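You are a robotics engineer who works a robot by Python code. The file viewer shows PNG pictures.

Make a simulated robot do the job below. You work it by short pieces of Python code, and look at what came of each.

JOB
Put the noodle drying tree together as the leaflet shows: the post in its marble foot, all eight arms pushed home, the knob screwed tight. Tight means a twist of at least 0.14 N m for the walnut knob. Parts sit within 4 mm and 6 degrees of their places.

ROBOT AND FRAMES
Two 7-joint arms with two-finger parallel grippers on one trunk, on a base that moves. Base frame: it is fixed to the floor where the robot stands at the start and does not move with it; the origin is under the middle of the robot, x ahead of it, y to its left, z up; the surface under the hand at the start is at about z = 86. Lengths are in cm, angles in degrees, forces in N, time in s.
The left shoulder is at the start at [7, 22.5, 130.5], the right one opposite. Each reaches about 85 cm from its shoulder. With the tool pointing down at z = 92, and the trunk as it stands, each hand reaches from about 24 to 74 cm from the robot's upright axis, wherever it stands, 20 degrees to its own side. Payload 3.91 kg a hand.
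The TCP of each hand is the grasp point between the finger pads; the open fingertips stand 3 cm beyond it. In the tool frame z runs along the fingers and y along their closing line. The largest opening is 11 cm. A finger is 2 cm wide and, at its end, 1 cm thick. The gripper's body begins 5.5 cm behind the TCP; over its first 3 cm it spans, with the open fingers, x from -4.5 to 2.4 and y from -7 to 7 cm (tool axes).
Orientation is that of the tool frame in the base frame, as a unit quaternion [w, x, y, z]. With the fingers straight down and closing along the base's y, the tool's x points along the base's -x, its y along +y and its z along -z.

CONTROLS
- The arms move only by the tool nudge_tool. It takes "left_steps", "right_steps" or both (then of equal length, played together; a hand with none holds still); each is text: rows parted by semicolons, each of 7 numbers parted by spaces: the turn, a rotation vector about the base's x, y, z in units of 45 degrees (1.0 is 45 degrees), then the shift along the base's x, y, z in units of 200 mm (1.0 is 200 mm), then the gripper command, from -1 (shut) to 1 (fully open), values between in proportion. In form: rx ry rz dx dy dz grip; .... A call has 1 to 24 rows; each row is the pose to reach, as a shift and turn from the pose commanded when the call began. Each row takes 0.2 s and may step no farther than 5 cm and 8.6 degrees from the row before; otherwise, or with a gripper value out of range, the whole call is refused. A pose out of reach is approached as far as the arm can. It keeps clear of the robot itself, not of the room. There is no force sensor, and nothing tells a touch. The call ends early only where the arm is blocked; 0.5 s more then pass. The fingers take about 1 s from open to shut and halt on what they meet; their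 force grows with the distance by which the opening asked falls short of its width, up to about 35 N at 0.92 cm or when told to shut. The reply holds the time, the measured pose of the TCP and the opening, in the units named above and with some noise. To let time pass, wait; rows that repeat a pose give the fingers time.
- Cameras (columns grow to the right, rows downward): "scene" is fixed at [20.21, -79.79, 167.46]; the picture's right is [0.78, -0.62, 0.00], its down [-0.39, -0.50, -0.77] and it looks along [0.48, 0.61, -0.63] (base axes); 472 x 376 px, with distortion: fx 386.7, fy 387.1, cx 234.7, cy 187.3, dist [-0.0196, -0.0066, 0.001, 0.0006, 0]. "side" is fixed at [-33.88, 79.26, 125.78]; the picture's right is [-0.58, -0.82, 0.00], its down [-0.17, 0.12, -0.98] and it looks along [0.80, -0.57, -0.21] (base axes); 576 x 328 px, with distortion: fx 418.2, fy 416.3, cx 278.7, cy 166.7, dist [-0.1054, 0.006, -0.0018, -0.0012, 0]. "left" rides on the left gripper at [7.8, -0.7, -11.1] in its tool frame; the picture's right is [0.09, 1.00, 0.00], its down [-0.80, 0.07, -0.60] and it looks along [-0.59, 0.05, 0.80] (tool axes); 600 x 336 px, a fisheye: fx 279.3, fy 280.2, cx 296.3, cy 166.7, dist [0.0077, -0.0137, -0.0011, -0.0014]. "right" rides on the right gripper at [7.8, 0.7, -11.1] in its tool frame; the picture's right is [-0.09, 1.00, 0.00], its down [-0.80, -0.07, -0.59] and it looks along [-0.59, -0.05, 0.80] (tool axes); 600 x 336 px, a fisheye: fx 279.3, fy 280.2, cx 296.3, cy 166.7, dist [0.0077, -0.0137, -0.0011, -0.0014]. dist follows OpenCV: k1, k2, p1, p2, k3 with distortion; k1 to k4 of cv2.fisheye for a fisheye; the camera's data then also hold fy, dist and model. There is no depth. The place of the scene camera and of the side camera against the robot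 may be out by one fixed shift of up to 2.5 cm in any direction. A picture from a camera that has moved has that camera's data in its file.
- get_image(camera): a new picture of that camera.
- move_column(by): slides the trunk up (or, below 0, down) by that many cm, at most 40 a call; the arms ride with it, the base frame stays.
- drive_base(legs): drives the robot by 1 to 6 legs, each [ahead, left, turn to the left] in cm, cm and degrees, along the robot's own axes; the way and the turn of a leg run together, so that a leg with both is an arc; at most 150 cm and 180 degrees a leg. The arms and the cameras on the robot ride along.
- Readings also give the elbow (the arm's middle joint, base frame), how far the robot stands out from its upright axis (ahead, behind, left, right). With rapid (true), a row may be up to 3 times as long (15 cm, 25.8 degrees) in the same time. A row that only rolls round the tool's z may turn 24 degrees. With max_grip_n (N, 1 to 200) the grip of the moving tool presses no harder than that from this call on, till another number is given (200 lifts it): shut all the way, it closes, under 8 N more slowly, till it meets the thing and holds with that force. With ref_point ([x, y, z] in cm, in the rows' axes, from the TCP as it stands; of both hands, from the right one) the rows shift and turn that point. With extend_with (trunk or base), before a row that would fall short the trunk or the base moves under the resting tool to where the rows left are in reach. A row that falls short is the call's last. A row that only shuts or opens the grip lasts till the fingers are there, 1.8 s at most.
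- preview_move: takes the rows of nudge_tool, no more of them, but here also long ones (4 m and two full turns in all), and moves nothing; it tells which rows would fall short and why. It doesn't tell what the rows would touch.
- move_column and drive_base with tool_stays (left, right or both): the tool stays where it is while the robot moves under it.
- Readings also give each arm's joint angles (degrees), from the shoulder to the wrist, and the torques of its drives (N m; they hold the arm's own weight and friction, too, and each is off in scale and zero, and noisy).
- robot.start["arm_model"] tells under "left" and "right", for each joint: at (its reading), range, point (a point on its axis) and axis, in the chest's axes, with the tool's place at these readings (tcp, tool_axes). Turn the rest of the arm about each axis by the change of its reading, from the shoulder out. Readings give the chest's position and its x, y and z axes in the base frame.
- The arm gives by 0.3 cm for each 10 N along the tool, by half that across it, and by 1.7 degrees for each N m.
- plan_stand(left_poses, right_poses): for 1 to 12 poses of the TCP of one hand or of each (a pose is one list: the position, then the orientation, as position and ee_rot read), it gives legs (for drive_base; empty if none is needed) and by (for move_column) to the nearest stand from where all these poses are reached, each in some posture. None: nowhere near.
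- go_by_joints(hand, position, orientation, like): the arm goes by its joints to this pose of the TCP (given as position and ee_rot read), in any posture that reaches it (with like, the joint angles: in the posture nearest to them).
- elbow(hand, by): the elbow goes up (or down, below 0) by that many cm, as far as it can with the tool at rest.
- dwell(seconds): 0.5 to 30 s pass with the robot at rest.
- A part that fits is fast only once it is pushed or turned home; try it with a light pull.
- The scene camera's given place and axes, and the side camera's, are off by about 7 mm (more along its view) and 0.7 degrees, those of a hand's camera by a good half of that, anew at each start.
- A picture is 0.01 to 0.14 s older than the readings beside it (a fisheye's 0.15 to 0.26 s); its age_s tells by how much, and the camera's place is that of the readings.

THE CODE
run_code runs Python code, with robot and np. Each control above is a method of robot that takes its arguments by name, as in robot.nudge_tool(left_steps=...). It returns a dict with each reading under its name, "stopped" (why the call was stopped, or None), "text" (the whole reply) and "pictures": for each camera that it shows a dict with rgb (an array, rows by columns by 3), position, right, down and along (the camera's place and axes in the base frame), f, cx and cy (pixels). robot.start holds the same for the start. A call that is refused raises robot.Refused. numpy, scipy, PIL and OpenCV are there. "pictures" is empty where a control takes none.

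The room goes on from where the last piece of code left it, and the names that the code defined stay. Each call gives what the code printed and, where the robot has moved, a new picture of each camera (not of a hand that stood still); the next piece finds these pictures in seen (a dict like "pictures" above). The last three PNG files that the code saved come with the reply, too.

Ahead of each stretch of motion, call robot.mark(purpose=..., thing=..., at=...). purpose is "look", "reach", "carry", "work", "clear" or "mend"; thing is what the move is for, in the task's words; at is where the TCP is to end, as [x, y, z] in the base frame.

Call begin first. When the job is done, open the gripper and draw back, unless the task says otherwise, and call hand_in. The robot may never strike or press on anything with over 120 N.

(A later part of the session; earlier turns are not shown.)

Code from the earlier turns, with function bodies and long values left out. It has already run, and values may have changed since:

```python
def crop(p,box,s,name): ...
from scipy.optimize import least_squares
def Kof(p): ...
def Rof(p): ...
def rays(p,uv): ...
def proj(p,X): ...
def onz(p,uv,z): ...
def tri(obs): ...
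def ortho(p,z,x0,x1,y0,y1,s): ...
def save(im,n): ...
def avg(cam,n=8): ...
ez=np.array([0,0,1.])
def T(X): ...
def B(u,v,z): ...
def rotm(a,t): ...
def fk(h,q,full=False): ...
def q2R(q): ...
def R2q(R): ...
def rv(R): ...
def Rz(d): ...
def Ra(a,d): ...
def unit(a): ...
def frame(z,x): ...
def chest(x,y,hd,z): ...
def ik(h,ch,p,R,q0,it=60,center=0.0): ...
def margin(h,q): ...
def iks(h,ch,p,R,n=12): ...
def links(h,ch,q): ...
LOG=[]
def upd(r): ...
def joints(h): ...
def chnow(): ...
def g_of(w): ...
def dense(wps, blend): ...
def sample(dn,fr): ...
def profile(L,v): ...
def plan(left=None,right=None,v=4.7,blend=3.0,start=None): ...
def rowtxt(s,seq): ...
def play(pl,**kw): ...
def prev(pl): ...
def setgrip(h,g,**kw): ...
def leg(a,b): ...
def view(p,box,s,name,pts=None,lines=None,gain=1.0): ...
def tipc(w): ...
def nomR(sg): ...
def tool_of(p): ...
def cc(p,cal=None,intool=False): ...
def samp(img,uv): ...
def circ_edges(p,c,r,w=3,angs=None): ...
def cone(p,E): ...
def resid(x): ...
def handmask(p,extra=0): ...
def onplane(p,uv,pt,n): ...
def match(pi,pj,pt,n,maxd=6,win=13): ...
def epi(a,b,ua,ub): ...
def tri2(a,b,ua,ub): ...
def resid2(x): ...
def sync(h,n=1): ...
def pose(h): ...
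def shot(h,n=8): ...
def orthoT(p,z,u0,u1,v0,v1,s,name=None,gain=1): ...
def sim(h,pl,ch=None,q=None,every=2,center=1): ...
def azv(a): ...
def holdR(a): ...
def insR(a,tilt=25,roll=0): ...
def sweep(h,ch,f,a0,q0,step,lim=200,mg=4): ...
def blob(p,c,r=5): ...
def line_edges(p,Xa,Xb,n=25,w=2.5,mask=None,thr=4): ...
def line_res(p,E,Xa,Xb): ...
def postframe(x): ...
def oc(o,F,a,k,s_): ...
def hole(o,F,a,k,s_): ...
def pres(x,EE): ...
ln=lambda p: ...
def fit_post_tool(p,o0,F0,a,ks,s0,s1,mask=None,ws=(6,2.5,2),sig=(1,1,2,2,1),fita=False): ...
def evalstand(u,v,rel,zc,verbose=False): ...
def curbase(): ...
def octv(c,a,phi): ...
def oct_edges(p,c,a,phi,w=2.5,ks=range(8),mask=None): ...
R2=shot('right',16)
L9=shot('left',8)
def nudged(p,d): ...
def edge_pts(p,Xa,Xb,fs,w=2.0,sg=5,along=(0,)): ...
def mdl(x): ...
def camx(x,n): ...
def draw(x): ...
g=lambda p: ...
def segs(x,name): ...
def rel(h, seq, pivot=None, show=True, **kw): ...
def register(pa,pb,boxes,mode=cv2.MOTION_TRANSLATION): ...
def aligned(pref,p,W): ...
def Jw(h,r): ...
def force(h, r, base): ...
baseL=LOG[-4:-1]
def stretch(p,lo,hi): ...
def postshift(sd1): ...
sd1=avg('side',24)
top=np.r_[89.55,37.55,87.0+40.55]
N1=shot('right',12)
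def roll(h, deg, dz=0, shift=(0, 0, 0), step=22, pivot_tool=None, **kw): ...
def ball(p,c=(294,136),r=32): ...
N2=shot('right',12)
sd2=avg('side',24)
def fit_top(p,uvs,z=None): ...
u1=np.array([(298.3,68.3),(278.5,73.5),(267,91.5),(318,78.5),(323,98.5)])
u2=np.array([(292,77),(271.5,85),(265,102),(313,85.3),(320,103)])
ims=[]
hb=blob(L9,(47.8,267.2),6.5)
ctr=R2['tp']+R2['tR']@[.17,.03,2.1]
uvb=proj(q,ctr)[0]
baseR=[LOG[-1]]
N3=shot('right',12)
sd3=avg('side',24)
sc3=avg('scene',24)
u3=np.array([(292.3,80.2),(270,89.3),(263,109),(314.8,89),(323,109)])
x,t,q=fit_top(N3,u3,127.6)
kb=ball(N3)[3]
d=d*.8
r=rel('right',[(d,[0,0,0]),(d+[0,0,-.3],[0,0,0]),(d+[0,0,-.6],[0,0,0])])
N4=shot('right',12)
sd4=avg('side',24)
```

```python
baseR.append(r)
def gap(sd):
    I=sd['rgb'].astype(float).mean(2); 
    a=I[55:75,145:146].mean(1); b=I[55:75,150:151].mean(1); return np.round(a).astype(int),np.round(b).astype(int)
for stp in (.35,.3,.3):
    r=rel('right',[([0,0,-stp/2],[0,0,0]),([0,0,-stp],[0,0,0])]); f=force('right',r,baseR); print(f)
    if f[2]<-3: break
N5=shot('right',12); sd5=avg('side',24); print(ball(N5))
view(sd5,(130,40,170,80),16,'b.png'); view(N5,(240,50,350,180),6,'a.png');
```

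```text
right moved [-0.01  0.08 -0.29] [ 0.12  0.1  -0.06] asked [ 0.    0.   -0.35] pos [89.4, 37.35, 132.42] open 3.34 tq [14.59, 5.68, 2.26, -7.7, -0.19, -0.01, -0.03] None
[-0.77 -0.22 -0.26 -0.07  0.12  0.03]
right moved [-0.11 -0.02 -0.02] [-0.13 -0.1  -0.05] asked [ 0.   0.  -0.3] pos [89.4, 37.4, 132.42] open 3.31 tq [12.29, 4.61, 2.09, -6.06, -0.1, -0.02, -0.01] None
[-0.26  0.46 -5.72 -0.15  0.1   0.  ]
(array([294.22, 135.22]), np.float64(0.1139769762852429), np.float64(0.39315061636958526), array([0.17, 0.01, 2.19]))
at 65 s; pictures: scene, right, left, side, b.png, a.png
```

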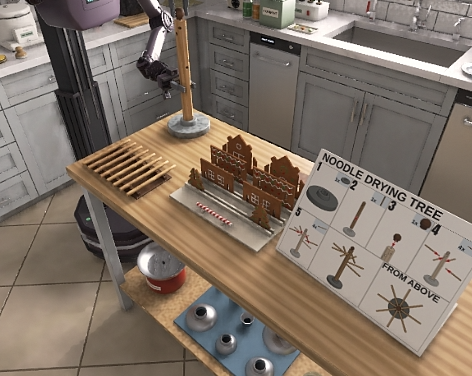

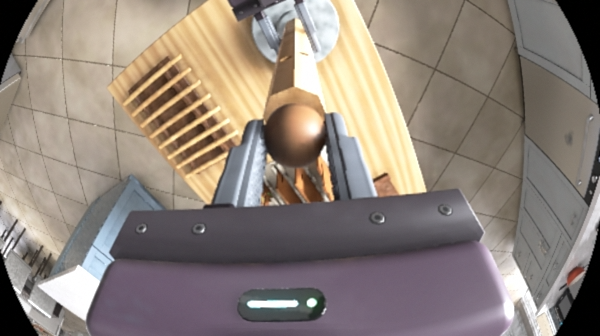

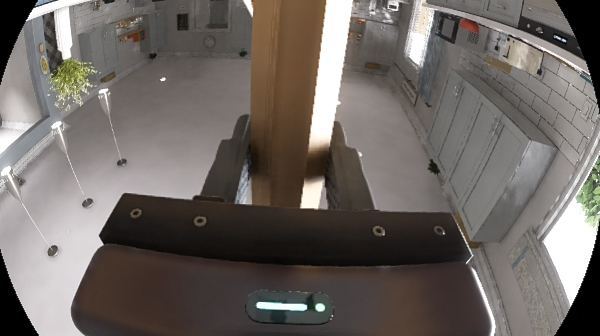

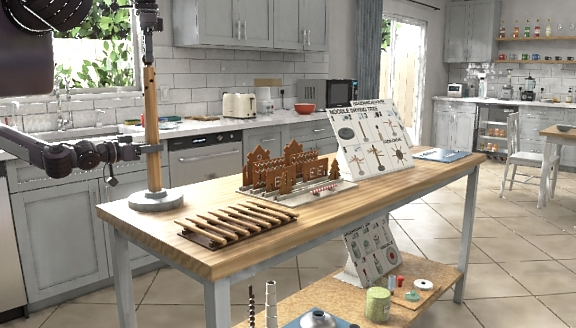

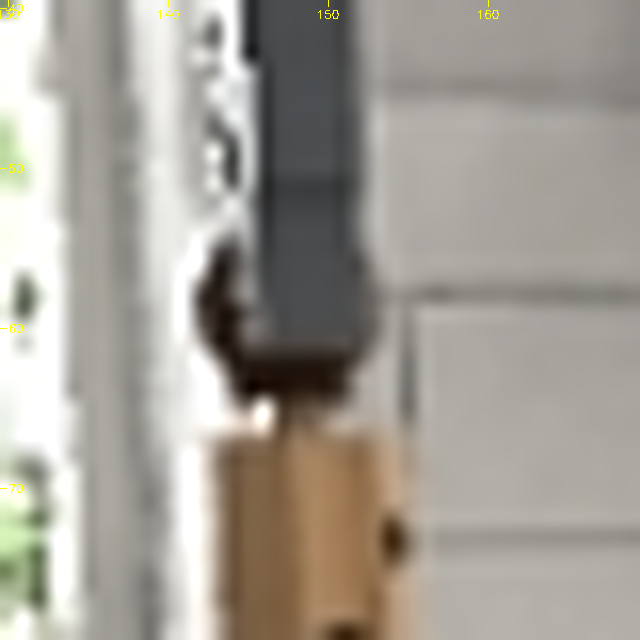

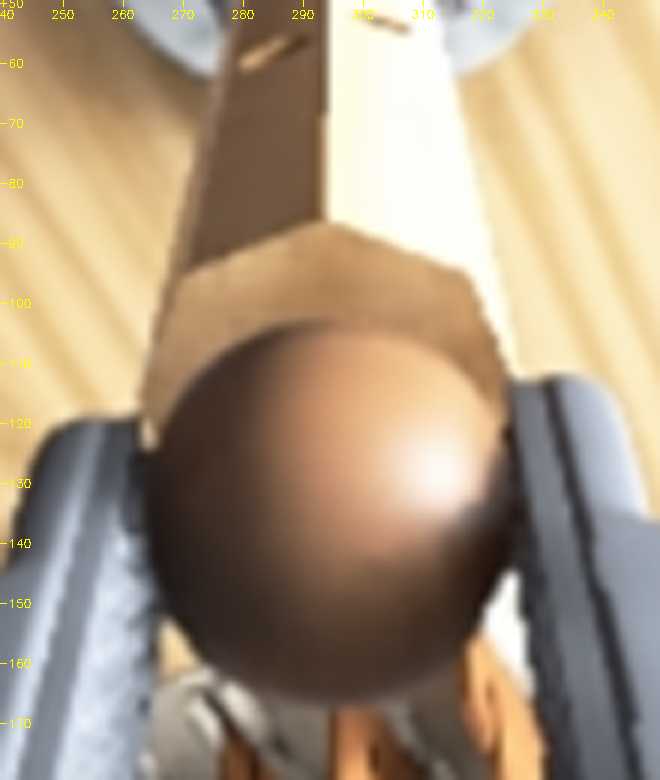

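```python
robot.mark(purpose='work',thing='walnut knob',at=[89.5,37.4,131.8])
r=roll('right',160,dz=-.12,pivot_tool=(.18,0,2.2),step=20,max_grip_n=24); print(force('right',r,baseR),joints('right'),force('left',r,baseL))
N6=shot('right',12); sd6=avg('side',24); print(ball(N6),N6['tp'])
view(sd6,(130,40,170,80),16,'b.png'); view(N6,(240,50,350,180),6,'a.png');
```

```text
right moved [ 0.09  0.19 -0.1 ] [   0.28   -0.45 -159.49] asked [ 0.02  0.35 -0.12] pos [89.59, 37.69, 132.31] open 3.35 tq [12.23, 3.61, 3.16, -5.03, -0.1, -0.14, 0.04] None
[-0.19  4.92 -6.38 -0.97  0.08 -0.04] [ 136.1    5.1 -119.6   84.7  -70.8   47.5    3.2] [  1.34   0.13 -11.55   0.04  -0.1    0.41]
(array([293.92, 136.16]), np.float64(0.11697311512973163), np.float64(0.42928701101502265), array([0.32, 0.01, 1.83])) [ 89.64  37.54 132.38]
at 67 s; pictures: scene, right, left, side, b.png, a.png
```

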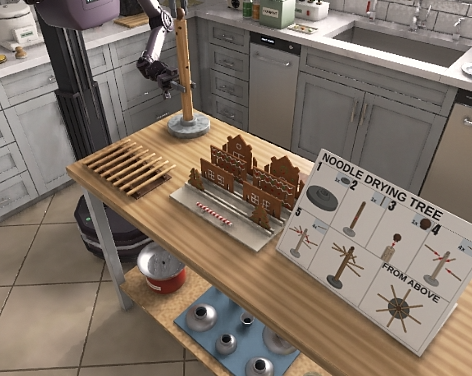

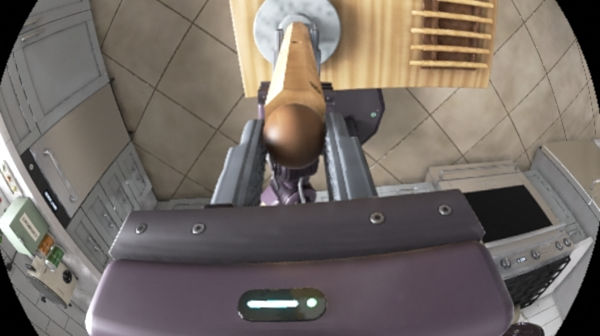

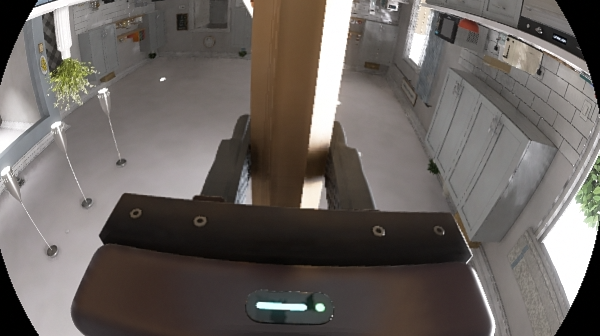

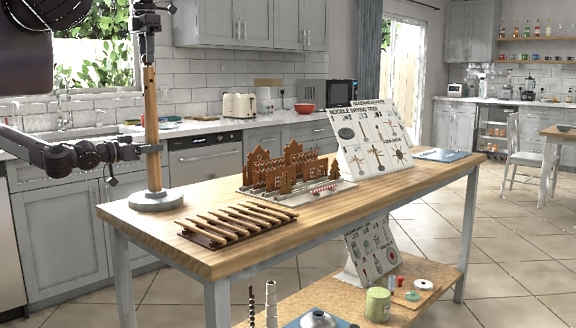

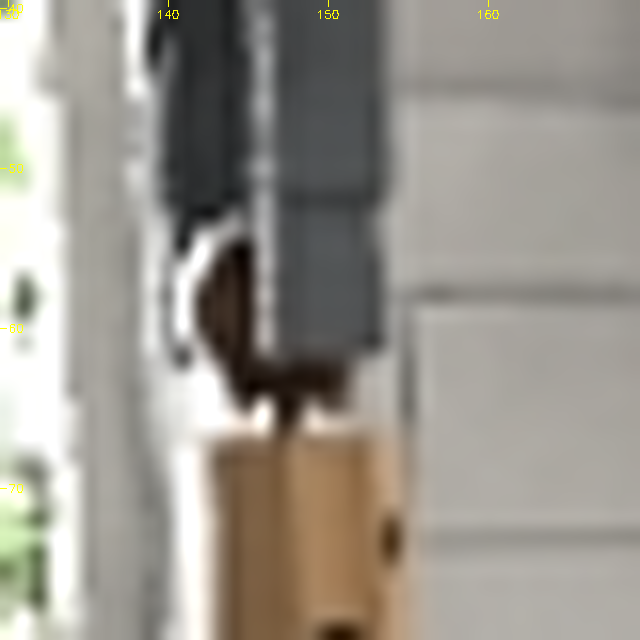

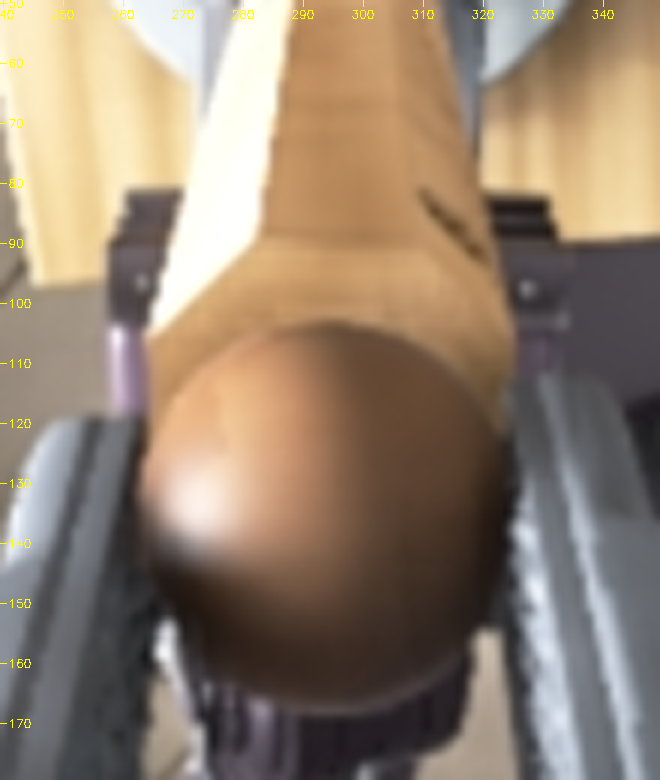

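```python
def allow(r,h='right'): return [v for k,v in r.items() if k.startswith(h+' joints allow')]
print(allow(r))
r=roll('right',158,dz=-.1,pivot_tool=(.18,0,2.2),step=22); print(force('right',r,baseR),joints('right'),allow(r))
N7=shot('right',12); sd7=avg('side',24); print(ball(N7),N7['tp'])
save(np.hstack([view(s_,(135,45,165,75),16,None) for s_ in (sd5,sd6,sd7)]),'b.png'); view(N7,(240,50,350,180),6,'a.png');
```

```text
[[170.0, -200.0]]
right moved [ 0.09 -0.16 -0.13] [   0.37   -1.15 -158.42] asked [ 0.11 -0.33 -0.1 ] pos [89.83, 37.21, 132.15] open 3.35 tq [11.43, 3.45, 3.06, -3.69, 0.09, -0.31, 0.05] None
[-0.32  6.47 -9.42 -1.36 -0.19 -0.04] [ 133.1    5.8 -116.2   82.8  -75.6   44.3  158.7] [[10.0, -360.0]]
(array([294.65, 136.37]), np.float64(0.11513694343090537), np.float64(0.3952097593489301), array([0.19, 0.04, 2.03])) [ 89.72  37.39 132.24]
at 69 s; pictures: scene, right, left, side, b.png, a.png
```

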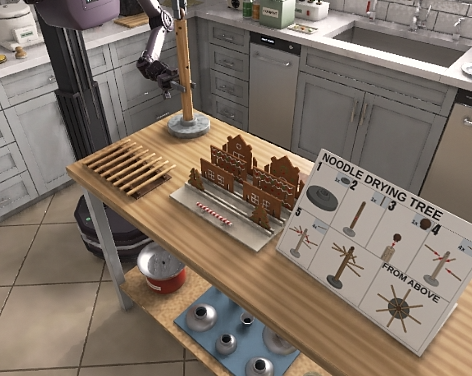

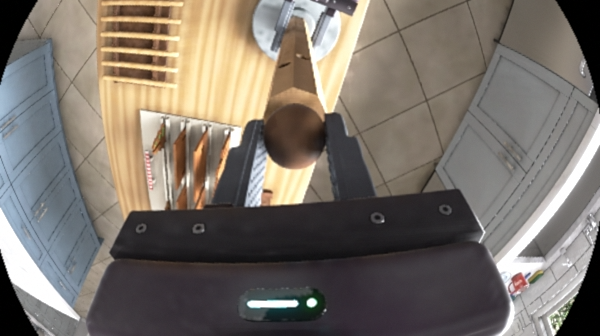

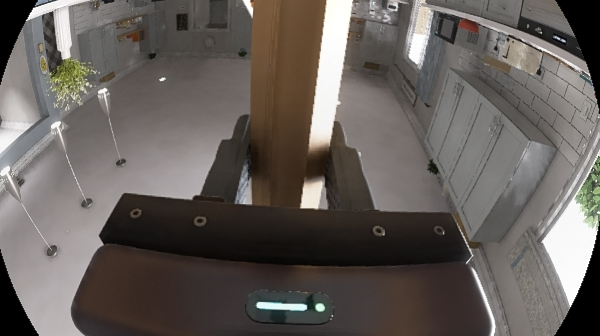

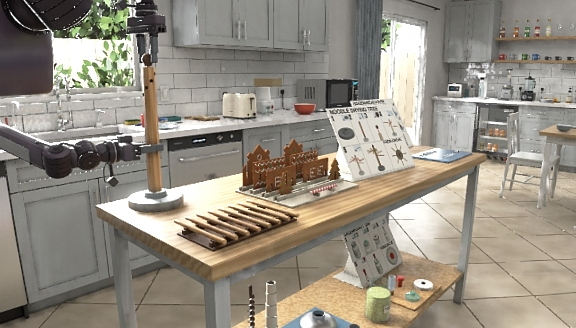

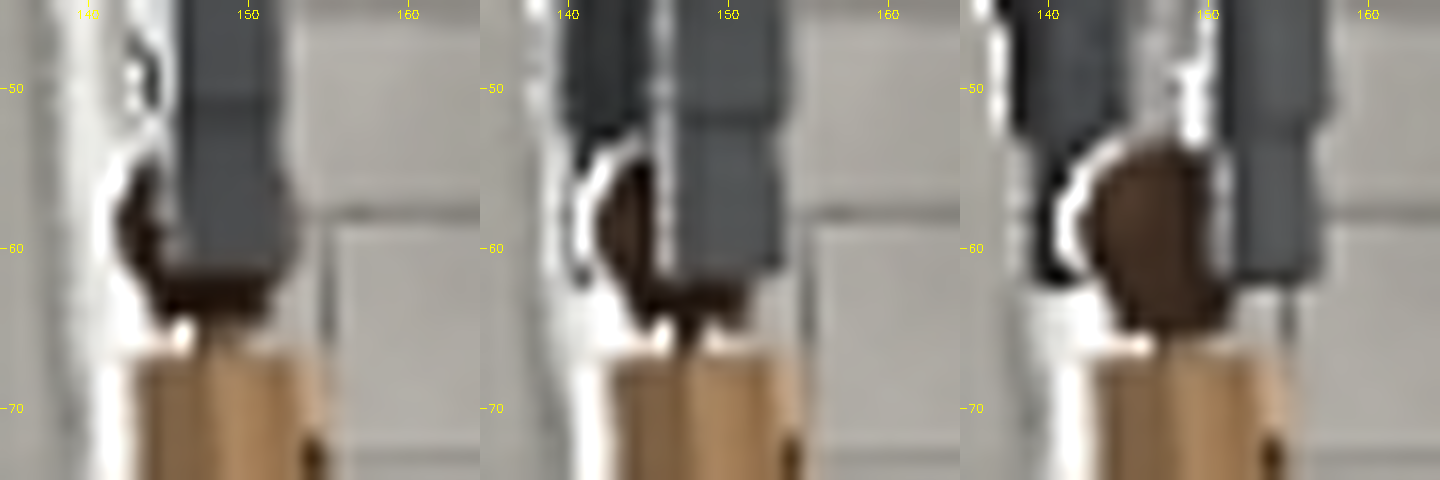

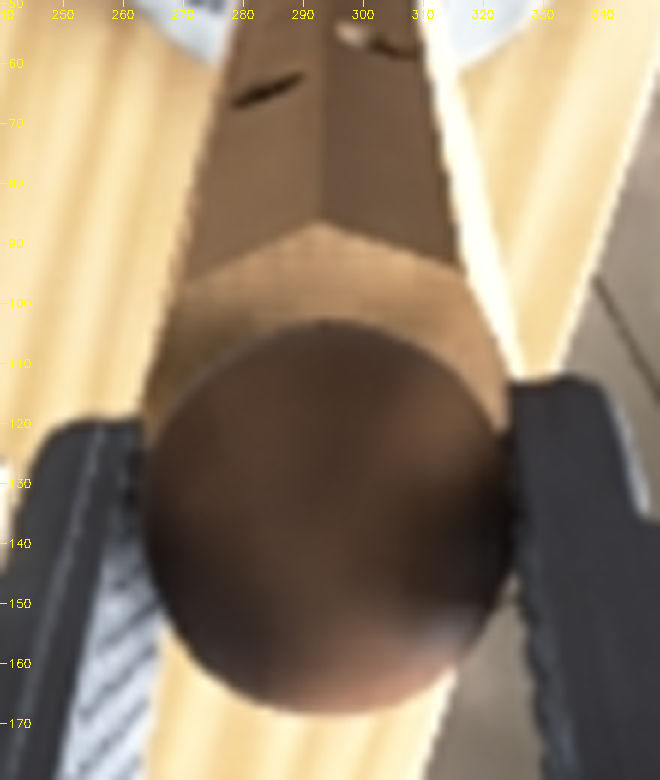

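```python
setgrip('right',g_of(5.2))
r=roll('right',-322,step=23.5,pivot_tool=(.08,0,2.2)); print(joints('right'),allow(r)); baseR2=[r]
N8=shot('right',12); print(ball(N8,(294,140)),N8['tp']); view(N8,(230,50,360,190),6,'a.png');
```

```text
right opening 5.26 None
right moved [-0.12  0.14 -0.05] [  0.26  -0.86 -37.83] asked [-0.05 -0.01  0.  ] pos [89.67, 37.23, 131.78] open 5.26 tq [15.46, 5.02, 2.98, -7.0, -0.04, -0.04, 0.01] None
[ 147.5   -0.1 -136.2   90.8  -42.2   56.1 -144.5] [[330.0, -40.0]]
(array([294.96, 138.86]), np.float64(0.11735494390222298), np.float64(0.5021837557931635), array([0.22, 0.06, 1.71])) [ 89.64  37.36 131.8 ]
at 74 s; pictures: scene, right, left, side, a.png
```

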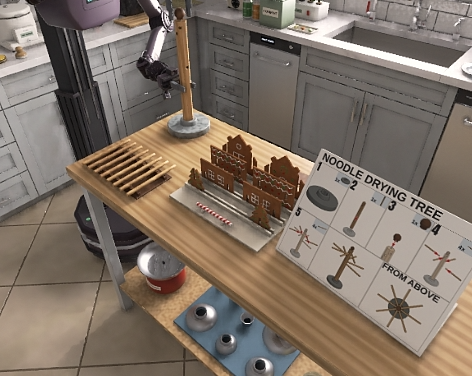

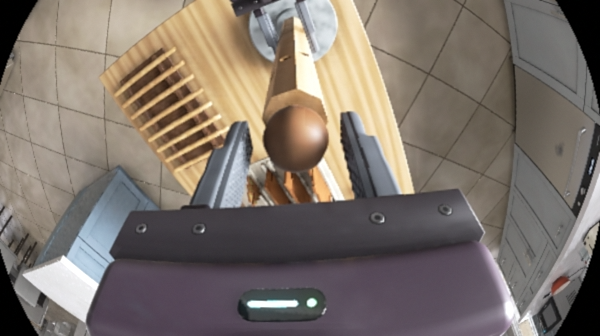

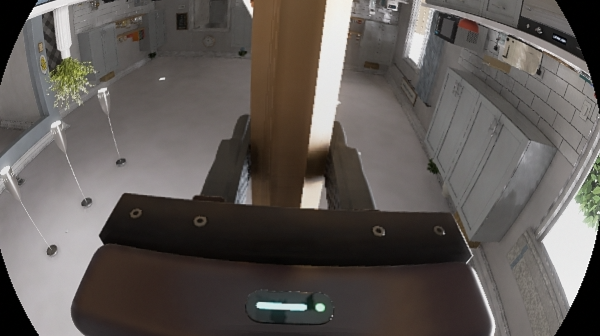

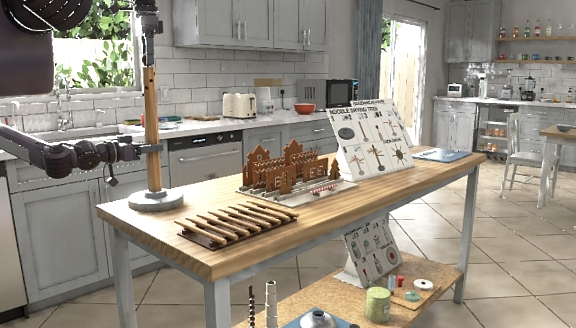

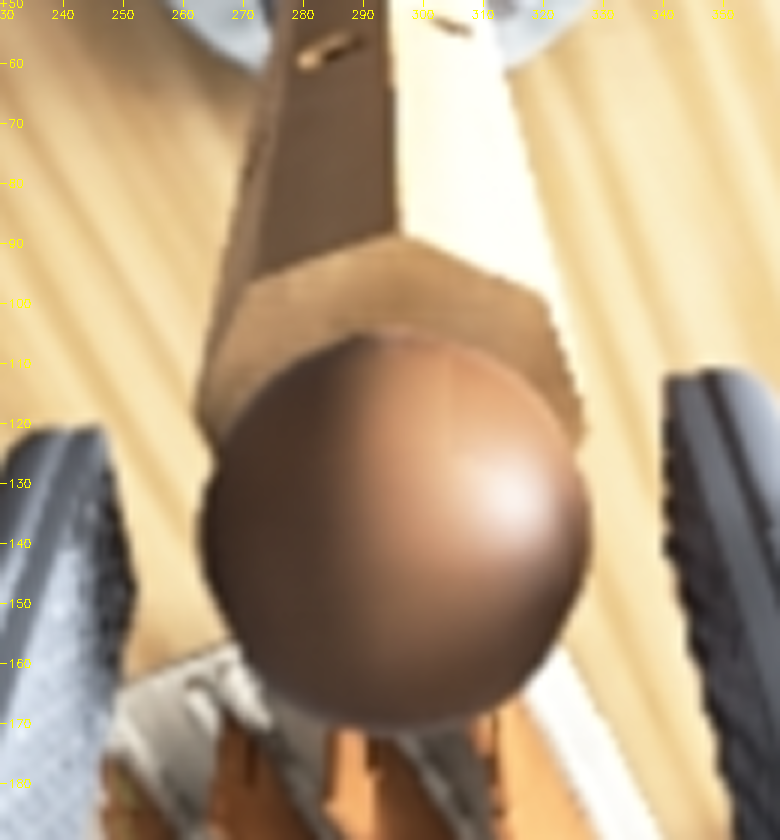

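```python
setgrip('right',-1)
r=roll('right',320,dz=-.3,pivot_tool=(.2,0,1.8),step=22); print(force('right',r,baseR),joints('right'),allow(r))
N9=shot('right',12); sd8=avg('side',24); print(ball(N9,(294,139)),N9['tp'])
save(np.hstack([view(s_,(135,45,165,75),16,None) for s_ in (sd7,sd8)]),'b.png'); view(N9,(240,50,350,180),6,'a.png');
```

```text
right opening 3.41 None
right moved [ 0.13 -0.1  -0.1 ] [-0.38  0.84 39.84] asked [ 0.13  0.03 -0.3 ] pos [89.75, 37.4, 131.54] open 3.39 tq [14.84, 4.1, 4.04, -5.55, -0.05, 0.16, -0.07] None
[-1.02  6.32 -1.03 -0.96  0.02  0.08] [ 133.9    5.5 -117.7   83.8  -73.3   44.8  158.1] [[10.0, -360.0]]
(array([294.15, 139.52]), np.float64(0.11886875477321722), np.float64(0.4846638818465382), array([0.29, 0.02, 1.53])) [ 89.77  37.27 131.75]
at 78 s; pictures: scene, right, left, side, b.png, a.png
```

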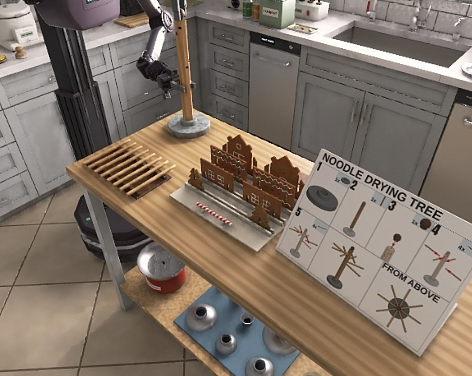

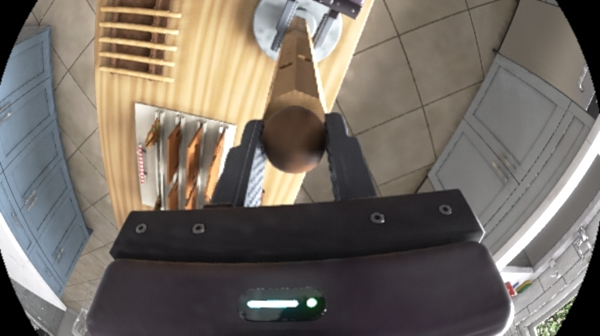

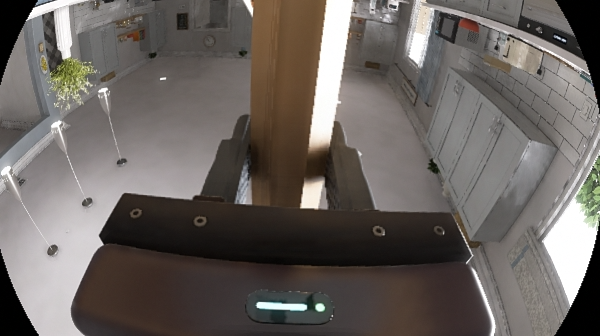

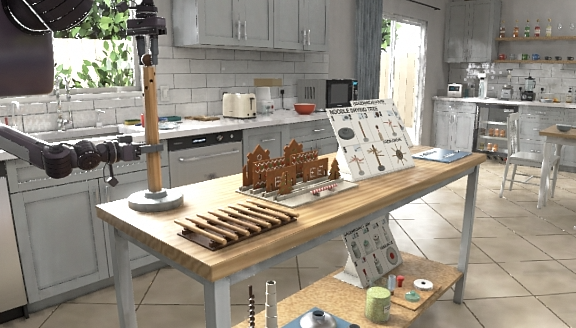

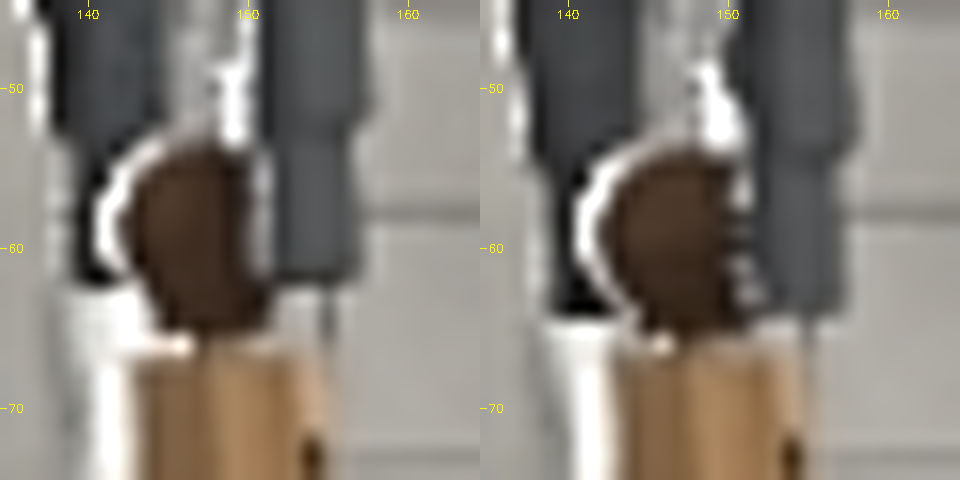

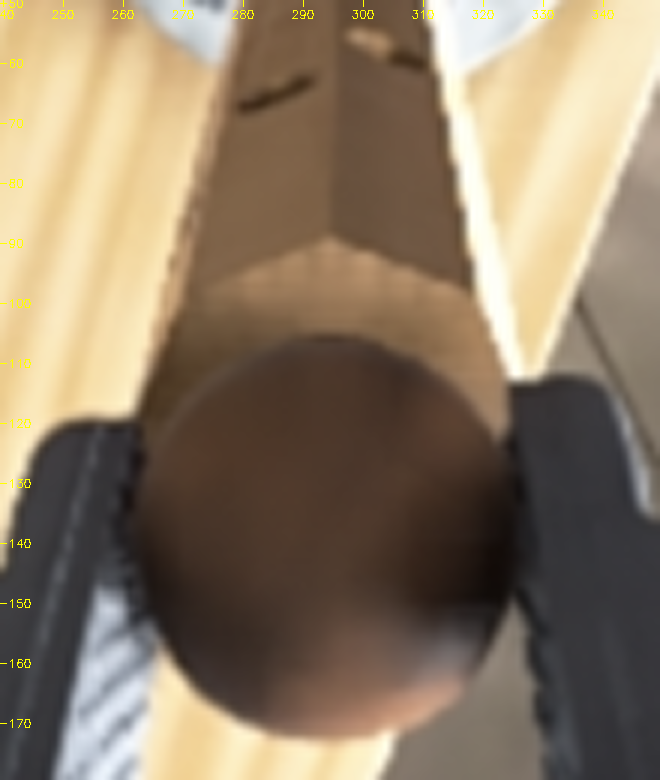

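```python
setgrip('right',g_of(5.0))
r=roll('right',-325,step=23.5,pivot_tool=(.15,0,1.8)); print(joints('right'),allow(r))
setgrip('right',-1)
r=roll('right',325,dz=-.18,pivot_tool=(.2,0,1.8),step=22); print(force('right',r,baseR),joints('right'),allow(r),force('left',r,baseL))
N10=shot('right',12); sd9=avg('side',24); print(ball(N10,(294,139)),N10['tp'])
save(np.hstack([view(s_,(135,45,165,75),16,None) for s_ in (sd7,sd8,sd9)]),'b.png'); view(N10,(240,50,350,180),6,'a.png');
print([x['right_joint torques'][6] for x in LOG[-16:]])
```

```text
right opening 4.98 None
right moved [ 0.07 -0.06  0.07] [ -0.07  -0.2  -34.81] asked [-0.09 -0.02 -0.  ] pos [89.77, 37.26, 131.42] open 4.98 tq [15.47, 5.51, 2.89, -7.31, 0.02, 0.04, -0.08] None
[ 147.1   -0.5 -136.1   90.5  -42.7   56.1 -149.8] [[340.0, -30.0]]
right opening 3.4 None
right moved [-0.03 -0.06 -0.17] [ 0.04  0.54 34.8 ] asked [ 0.12  0.03 -0.18] pos [89.79, 37.26, 131.42] open 3.4 tq [15.32, 4.83, 4.28, -4.5, -0.05, -0.1, 0.0] None
[-2.35  7.82 -1.48 -1.42 -0.38  0.03] [ 132.1    5.8 -115.9   83.1  -75.6   43.3  157.3] [[10.0, -360.0]] [  0.82  -2.13 -13.91  -0.5   -0.1    0.48]
(array([293.7 , 140.38]), np.float64(0.11763091580276824), np.float64(0.35498576243507773), array([ 0.17, -0.01,  1.64])) [ 89.78  37.27 131.45]
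[-0.1, -0.02, 0.05, -0.02, -0.03, -0.01, 0.04, 0.05, -0.12, 0.01, -0.09, -0.07, -0.02, -0.08, -0.1, 0.0]
at 88 s; pictures: scene, left, side, b.png, a.png
```

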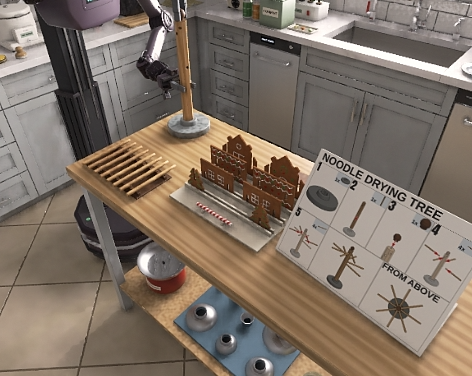

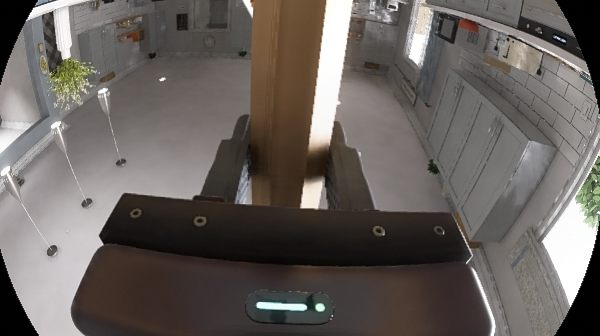

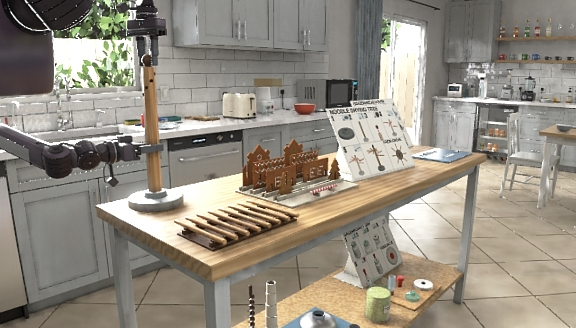

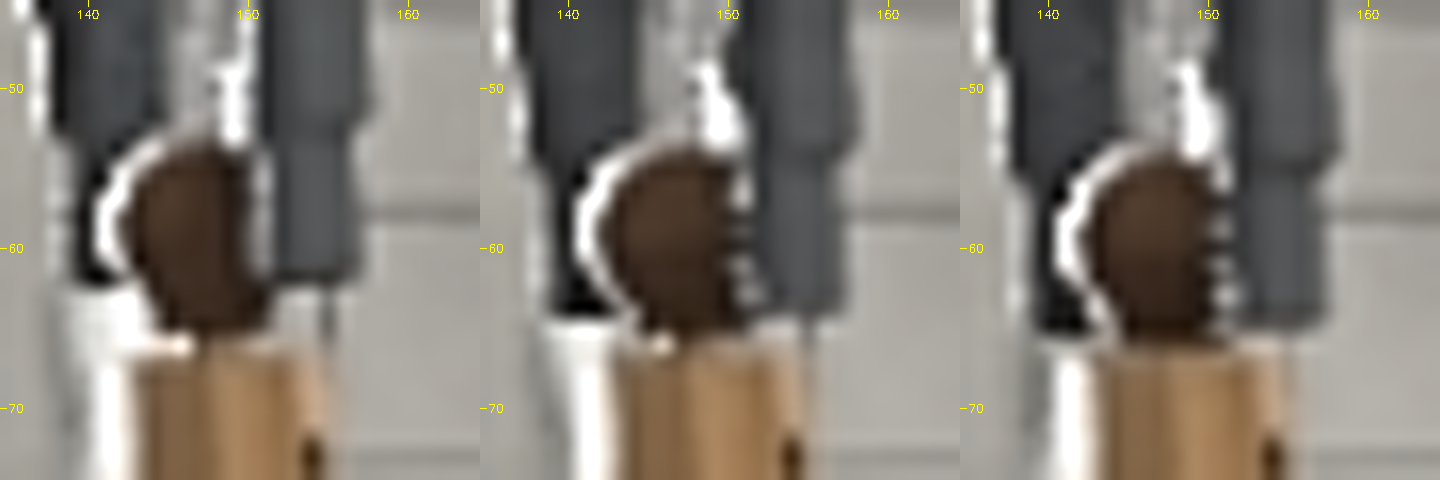

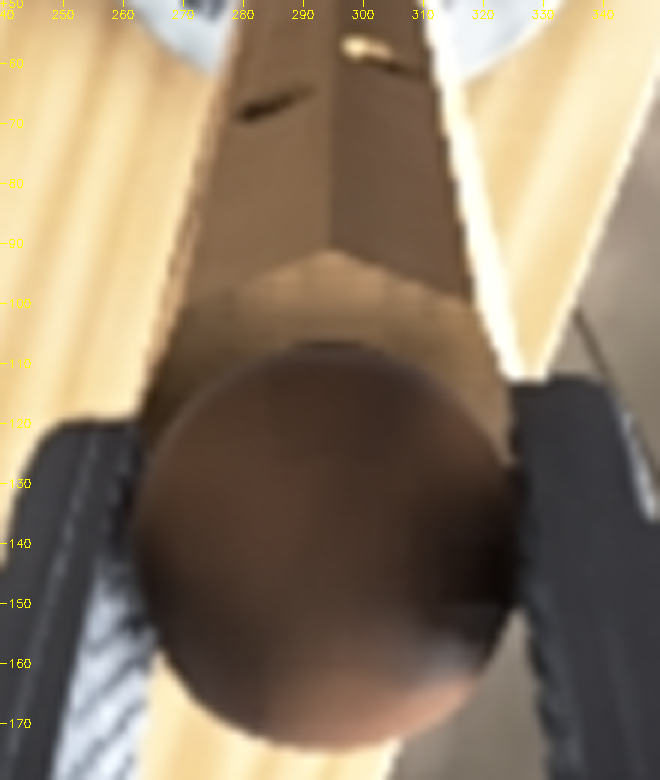

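```python
setgrip('right',g_of(5.0))
r=roll('right',-280,step=23.5,pivot_tool=(.15,0,1.7)); print(joints('right'),allow(r))
setgrip('right',-1)
turned=0
for stp in (70,60,50,50,50):
    r=roll('right',stp,dz=-.02,pivot_tool=(.18,0,1.7),step=20); turned+=stp; tq=r['right_joint torques'][6]; print('   turned',turned,'j7 torque',tq,'left',force('left',r,baseL))
    if abs(tq+.04)>.17: break
N11=shot('right',12); sd10=avg('side',24)
save(np.hstack([view(s_,(135,45,165,75),16,None) for s_ in (sd8,sd9,sd10)]),'b.png'); view(N11,(240,50,350,180),6,'a.png');
```

```text
right opening 5.04 None
right moved [-0.2   0.1  -0.01] [ -0.1   -1.   -79.48] asked [-0.19  0.03  0.  ] pos [89.68, 37.34, 131.3] open 5.04 tq [15.94, 5.06, 3.03, -7.46, 0.16, 0.04, -0.04] None
[ 145.5    0.5 -133.6   89.9  -47.6   54.8 -107.7] [[290.0, -80.0]]
right opening 3.4 None
right moved [-0.16  0.18 -0.05] [ -0.21  -0.62 -69.85] asked [-0.02  0.21 -0.02] pos [89.57, 37.57, 131.3] open 3.4 tq [15.3, 5.48, 4.79, -6.08, 0.17, -0.23, -0.02] None
   turned 70 j7 torque -0.02 left [  0.38   0.07 -13.59  -0.48  -0.19   0.66]
right moved [ 0.13 -0.02  0.  ] [ -0.16  -0.8  -60.04] asked [ 0.15  0.09 -0.02] pos [89.78, 37.56, 131.21] open 3.4 tq [15.31, 5.15, 5.0, -5.77, 0.06, -0.15, -0.12] None
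   turned 130 j7 torque -0.12 left [  0.52   2.41 -12.23  -0.09  -0.22   0.58]
right moved [ 0.09  0.14 -0.05] [ -0.39  -0.79 -50.04] asked [ 0.14 -0.06 -0.02] pos [89.91, 37.67, 131.18] open 3.4 tq [15.51, 4.73, 4.84, -5.94, 0.04, -0.15, 0.04] None
   turned 180 j7 torque 0.04 left [  1.35   0.2  -12.75  -0.19  -0.18   0.37]
right moved [ 0.12 -0.15 -0.1 ] [ -0.13  -0.87 -49.93] asked [ 0.04 -0.15 -0.02] pos [89.95, 37.45, 131.24] open 3.4 tq [15.93, 4.18, 4.11, -6.16, -0.09, 0.01, -0.03] None
   turned 230 j7 torque -0.03 left [  0.11   0.77 -12.17  -0.24  -0.23   0.74]
right moved [ 0.08 -0.11  0.12] [ -0.29  -0.69 -49.97] asked [-0.08 -0.13 -0.02] pos [89.94, 37.17, 131.15] open 3.4 tq [15.82, 4.7, 4.86, -6.57, 0.3, -0.13, 0.03] None
   turned 280 j7 torque 0.03 left [ -0.37   2.1  -12.97  -0.39  -0.26   0.51]
at 100 s; pictures: scene, left, side, b.png, a.png
```

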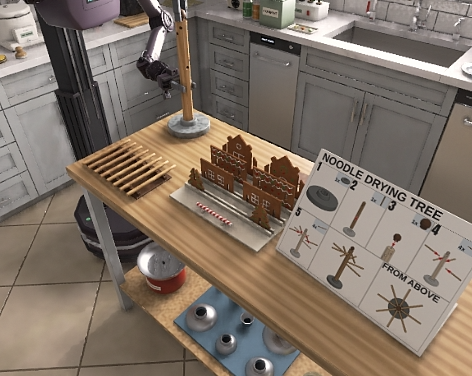

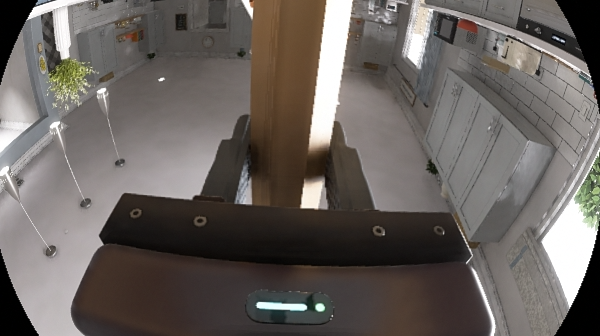

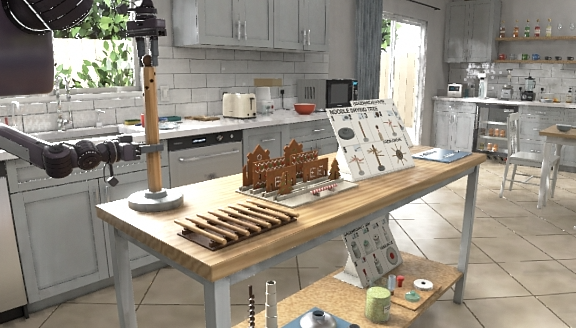

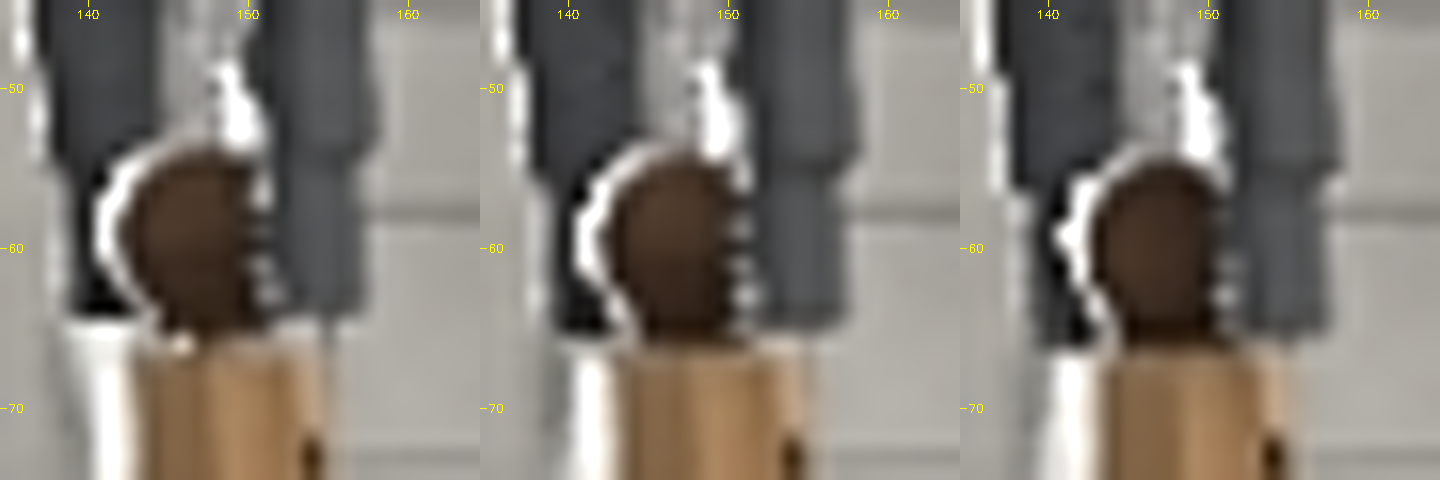

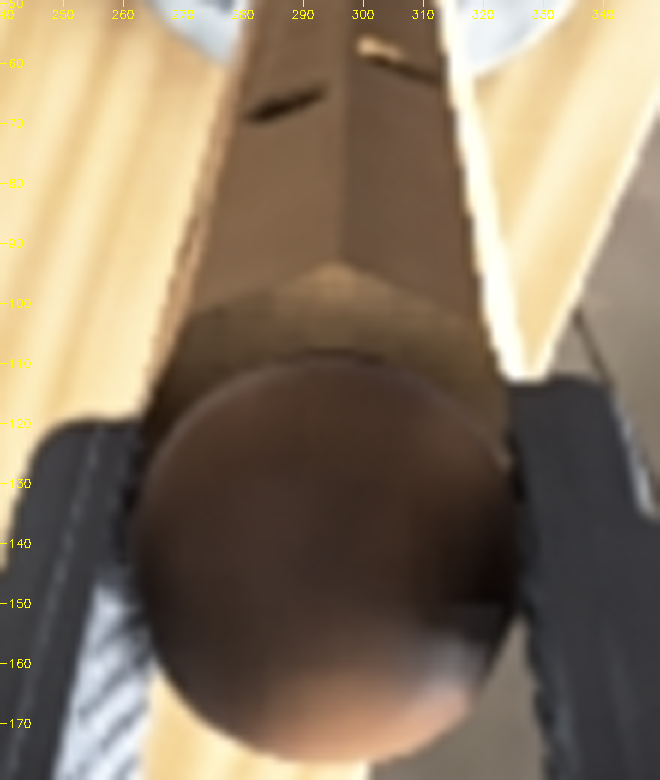

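```python
def lin(I): return (I/255.)**2.2
for n,s_ in (('sd1',sd1),('sd2',sd2),('sd3',sd3),('sd4',sd4),('sd5',sd5),('sd6',sd6),('sd7',sd7),('sd8',sd8),('sd9',sd9),('sd10',sd10)):
    I=s_['rgb'].astype(float)[...,1]
    print(n,'top',I[50:57,146:148].mean(1).round().astype(int),'gap',I[59:70,150].round().astype(int),I[63:69,145].round().astype(int))
sc4=avg('scene',24); view(sc4,(160,0,200,36),20,'c.png');
```

```text
sd1 top [138 140 154 140 137 132 134] gap [176 173 171 182 188 188 189 164 123 116 119] [192 206 214 198 131 103]
sd2 top [ 72  60  32  32  70 128 146] gap [177 174 173 184 191 189 189 166 129 123 127] [185 190 198 183 121  96]
sd3 top [68 66 66 69 70 72 74] gap [ 41  34  35 166 174 169 160 148 127 124 126] [211 207 211 197 125  97]
sd4 top [60 58 64 66 67 70 72] gap [ 75  66  37  24  26 139 143 137 126 125 126] [ 26 215 226 208 128  95]
sd5 top [68 56 57 63 68 68 71] gap [ 77  76  70  33  24  34  93 141 126 125 129] [ 24  22 127 203 123  95]
sd6 top [130 109 122 130 134 130 135] gap [ 84  84  83  57  28  40  92 192 132 120 126] [ 25  18  95 215 128  92]
sd7 top [156 155 164 134  76  47  50] gap [ 85  82  71  43  32  29  54 137 123 123 125] [ 37  35  59 219 129  96]
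sd8 top [148 148 158 164 100  49  56] gap [ 54  33  69  37  30  25  51 132 131 121 126] [ 36  37  41 144 121 103]
sd9 top [150 148 159 143 126  66  55] gap [ 73  35  66  34  53  30  68  63 122 122 124] [ 37  34  30  75 117 105]
sd10 top [148 148 154 140 140  64  38] gap [ 39  36  36  25  54  21  24  49 111 121 121] [ 41  32  25  51 101 104]
at 100 s; pictures: c.png
```

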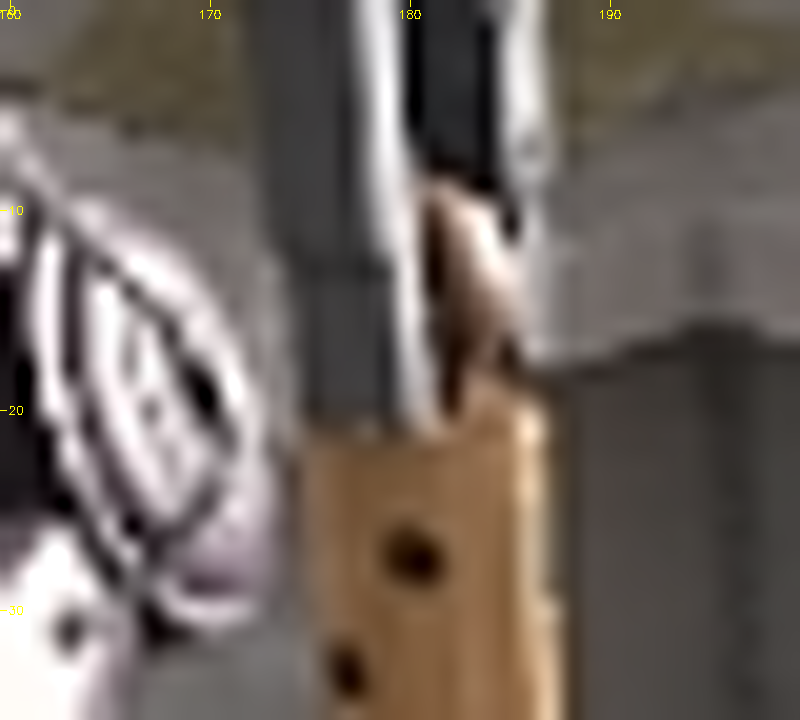

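```python
setgrip('right',g_of(5.0))
r=roll('right',-320,dz=.15,step=23.5,pivot_tool=(.1,0,1.7)); print(joints('right'),allow(r))
Nb=shot('right',8); print(ball(Nb,(294,140)))
setgrip('right',-1); G0=shot('right',12)
turned=0
for stp in (80,80,80,80):
    r=roll('right',stp,dz=-.02,pivot_tool=(.15,0,1.7),step=20); turned+=stp; tq=r['right_joint torques'][6]; print('   turned',turned,'j7 torque',tq,'left',force('left',r,baseL))
    if abs(tq+.04)>.17: break
N12=shot('right',12); sd11=avg('side',24); I=sd11['rgb'].astype(float)[...,1]; print(I[50:57,146:148].mean(1).round(),I[63:69,145])
save(np.hstack([view(p,(250,90,340,190),7,None,gain=1.8) for p in (G0,N12)]),'a.png')
```

```text
right opening 5.0 None
right moved [-0.12  0.06  0.35] [ -0.46  -0.95 -39.71] asked [-0.07 -0.01  0.15] pos [89.88, 37.36, 131.54] open 5.0 tq [14.73, 6.04, 2.23, -7.17, 0.09, -0.03, -0.02] None
[ 147.9   -1.6 -136.9   90.7  -41.3   56.2 -143.6] [[330.0, -40.0]]
(array([292.79, 140.97]), np.float64(0.11669677553632514), np.float64(0.31216481994911616), array([ 0.09, -0.07,  1.73]))
right opening 3.44 None
right moved [-0.21 -0.02 -0.15] [ -0.33  -1.75 -80.58] asked [-0.13  0.14 -0.02] pos [89.67, 37.48, 131.36] open 3.44 tq [15.21, 4.55, 4.15, -6.62, -0.01, -0.46, 0.02] None
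   turned 80 j7 torque 0.02 left [  1.19   1.68 -12.16  -0.26  -0.08   0.26]
right moved [-0.12  0.04  0.08] [ -0.69  -0.98 -79.71] asked [ 0.12  0.15 -0.02] pos [89.68, 37.77, 131.31] open 3.44 tq [15.6, 3.88, 5.28, -6.26, -0.02, -0.11, 0.05] None
   turned 160 j7 torque 0.05 left [  0.73  -0.89 -12.59  -0.12  -0.16   0.46]
right moved [ 0.37 -0.13 -0.04] [ -1.14  -1.67 -79.79] asked [ 0.17 -0.09 -0.02] pos [89.84, 37.51, 131.36] open 3.43 tq [14.7, 5.3, 4.45, -5.35, -0.14, -0.15, 0.16] None
   turned 240 j7 torque 0.16 left [  0.29   0.23 -13.37  -0.47  -0.11   0.61]
[142. 142. 156. 148. 144.  70.  43.] [ 36.  39.  27.  37.  87. 100.]
at 111 s; pictures: scene, right, left, side, a.png
```

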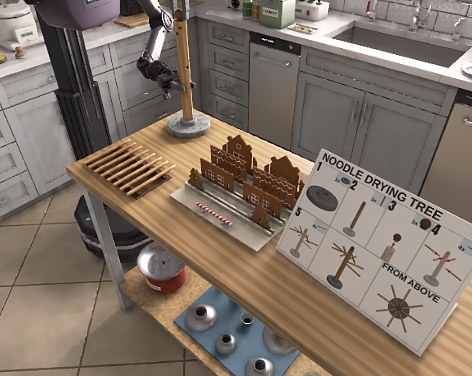

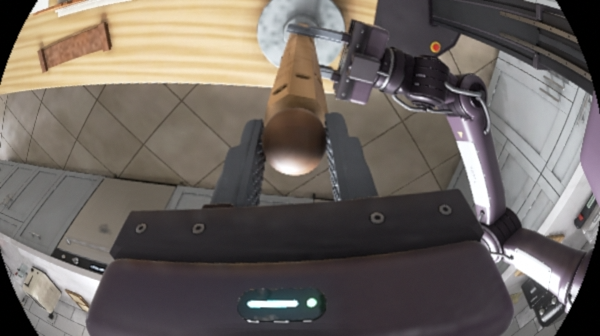

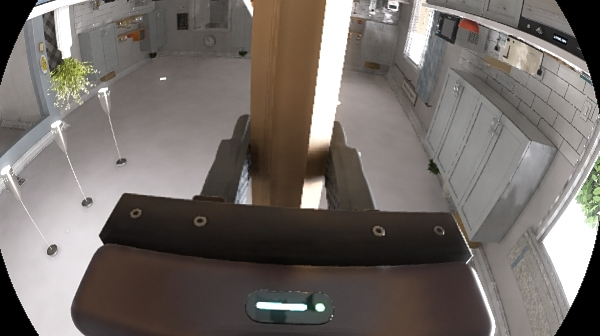

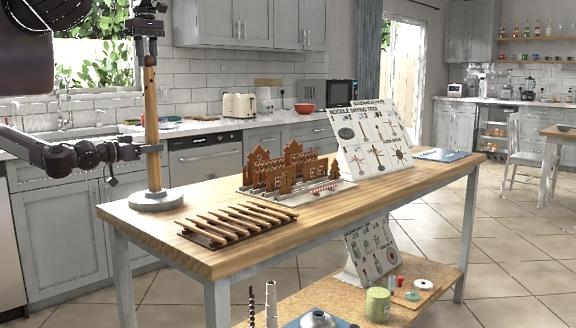

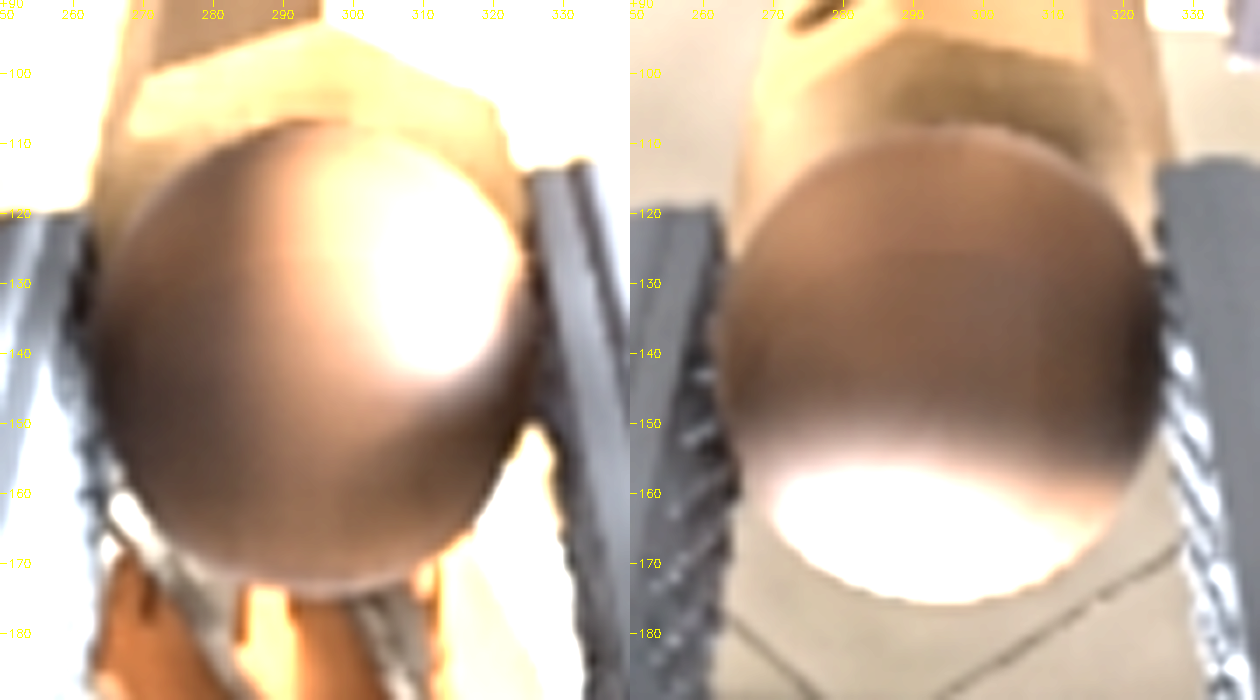

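```python
def tq7(n=4):
    v=[upd(robot.dwell(seconds=.5))['right_joint torques'][6] for i in range(n)]; return v,round(float(np.mean(v)),3)
print(pose('right')[1][:,2].round(4).tolist())
p,R=pose('right')
r=rel('right',[([0,0,0],[0,0,-10]),([0,0,0],[0,0,-20]),([0,0,0],[0,0,-28])] if False else [([0,0,0],R[:,2]*a_) for a_ in (10,20,28)],pivot=p+R@[.12,0,1.7]); print(tq7(3))
free=[x['right_joint torques'][6] for x in LOG[:30]]; print(np.mean(free),np.std(free))
N13=shot('right',16); save(np.hstack([view(p,(250,90,340,190),7,None,gain=1.8) for p in (N12,N13)]),'a.png')
```

```text
[-0.0118, -0.0213, -0.9997]
right moved [-0.08  0.04  0.05] [ -0.65  -0.58 -27.54] asked [ 0.01 -0.06  0.  ] pos [89.85, 37.46, 131.35] open 3.44 tq [15.53, 5.1, 4.72, -5.33, -0.27, -0.09, 0.27] None
([0.12, 0.1, 0.19], 0.137)
-0.035333333333333335 0.059762492882706596
at 114 s; pictures: scene, right, left, side, a.png
```

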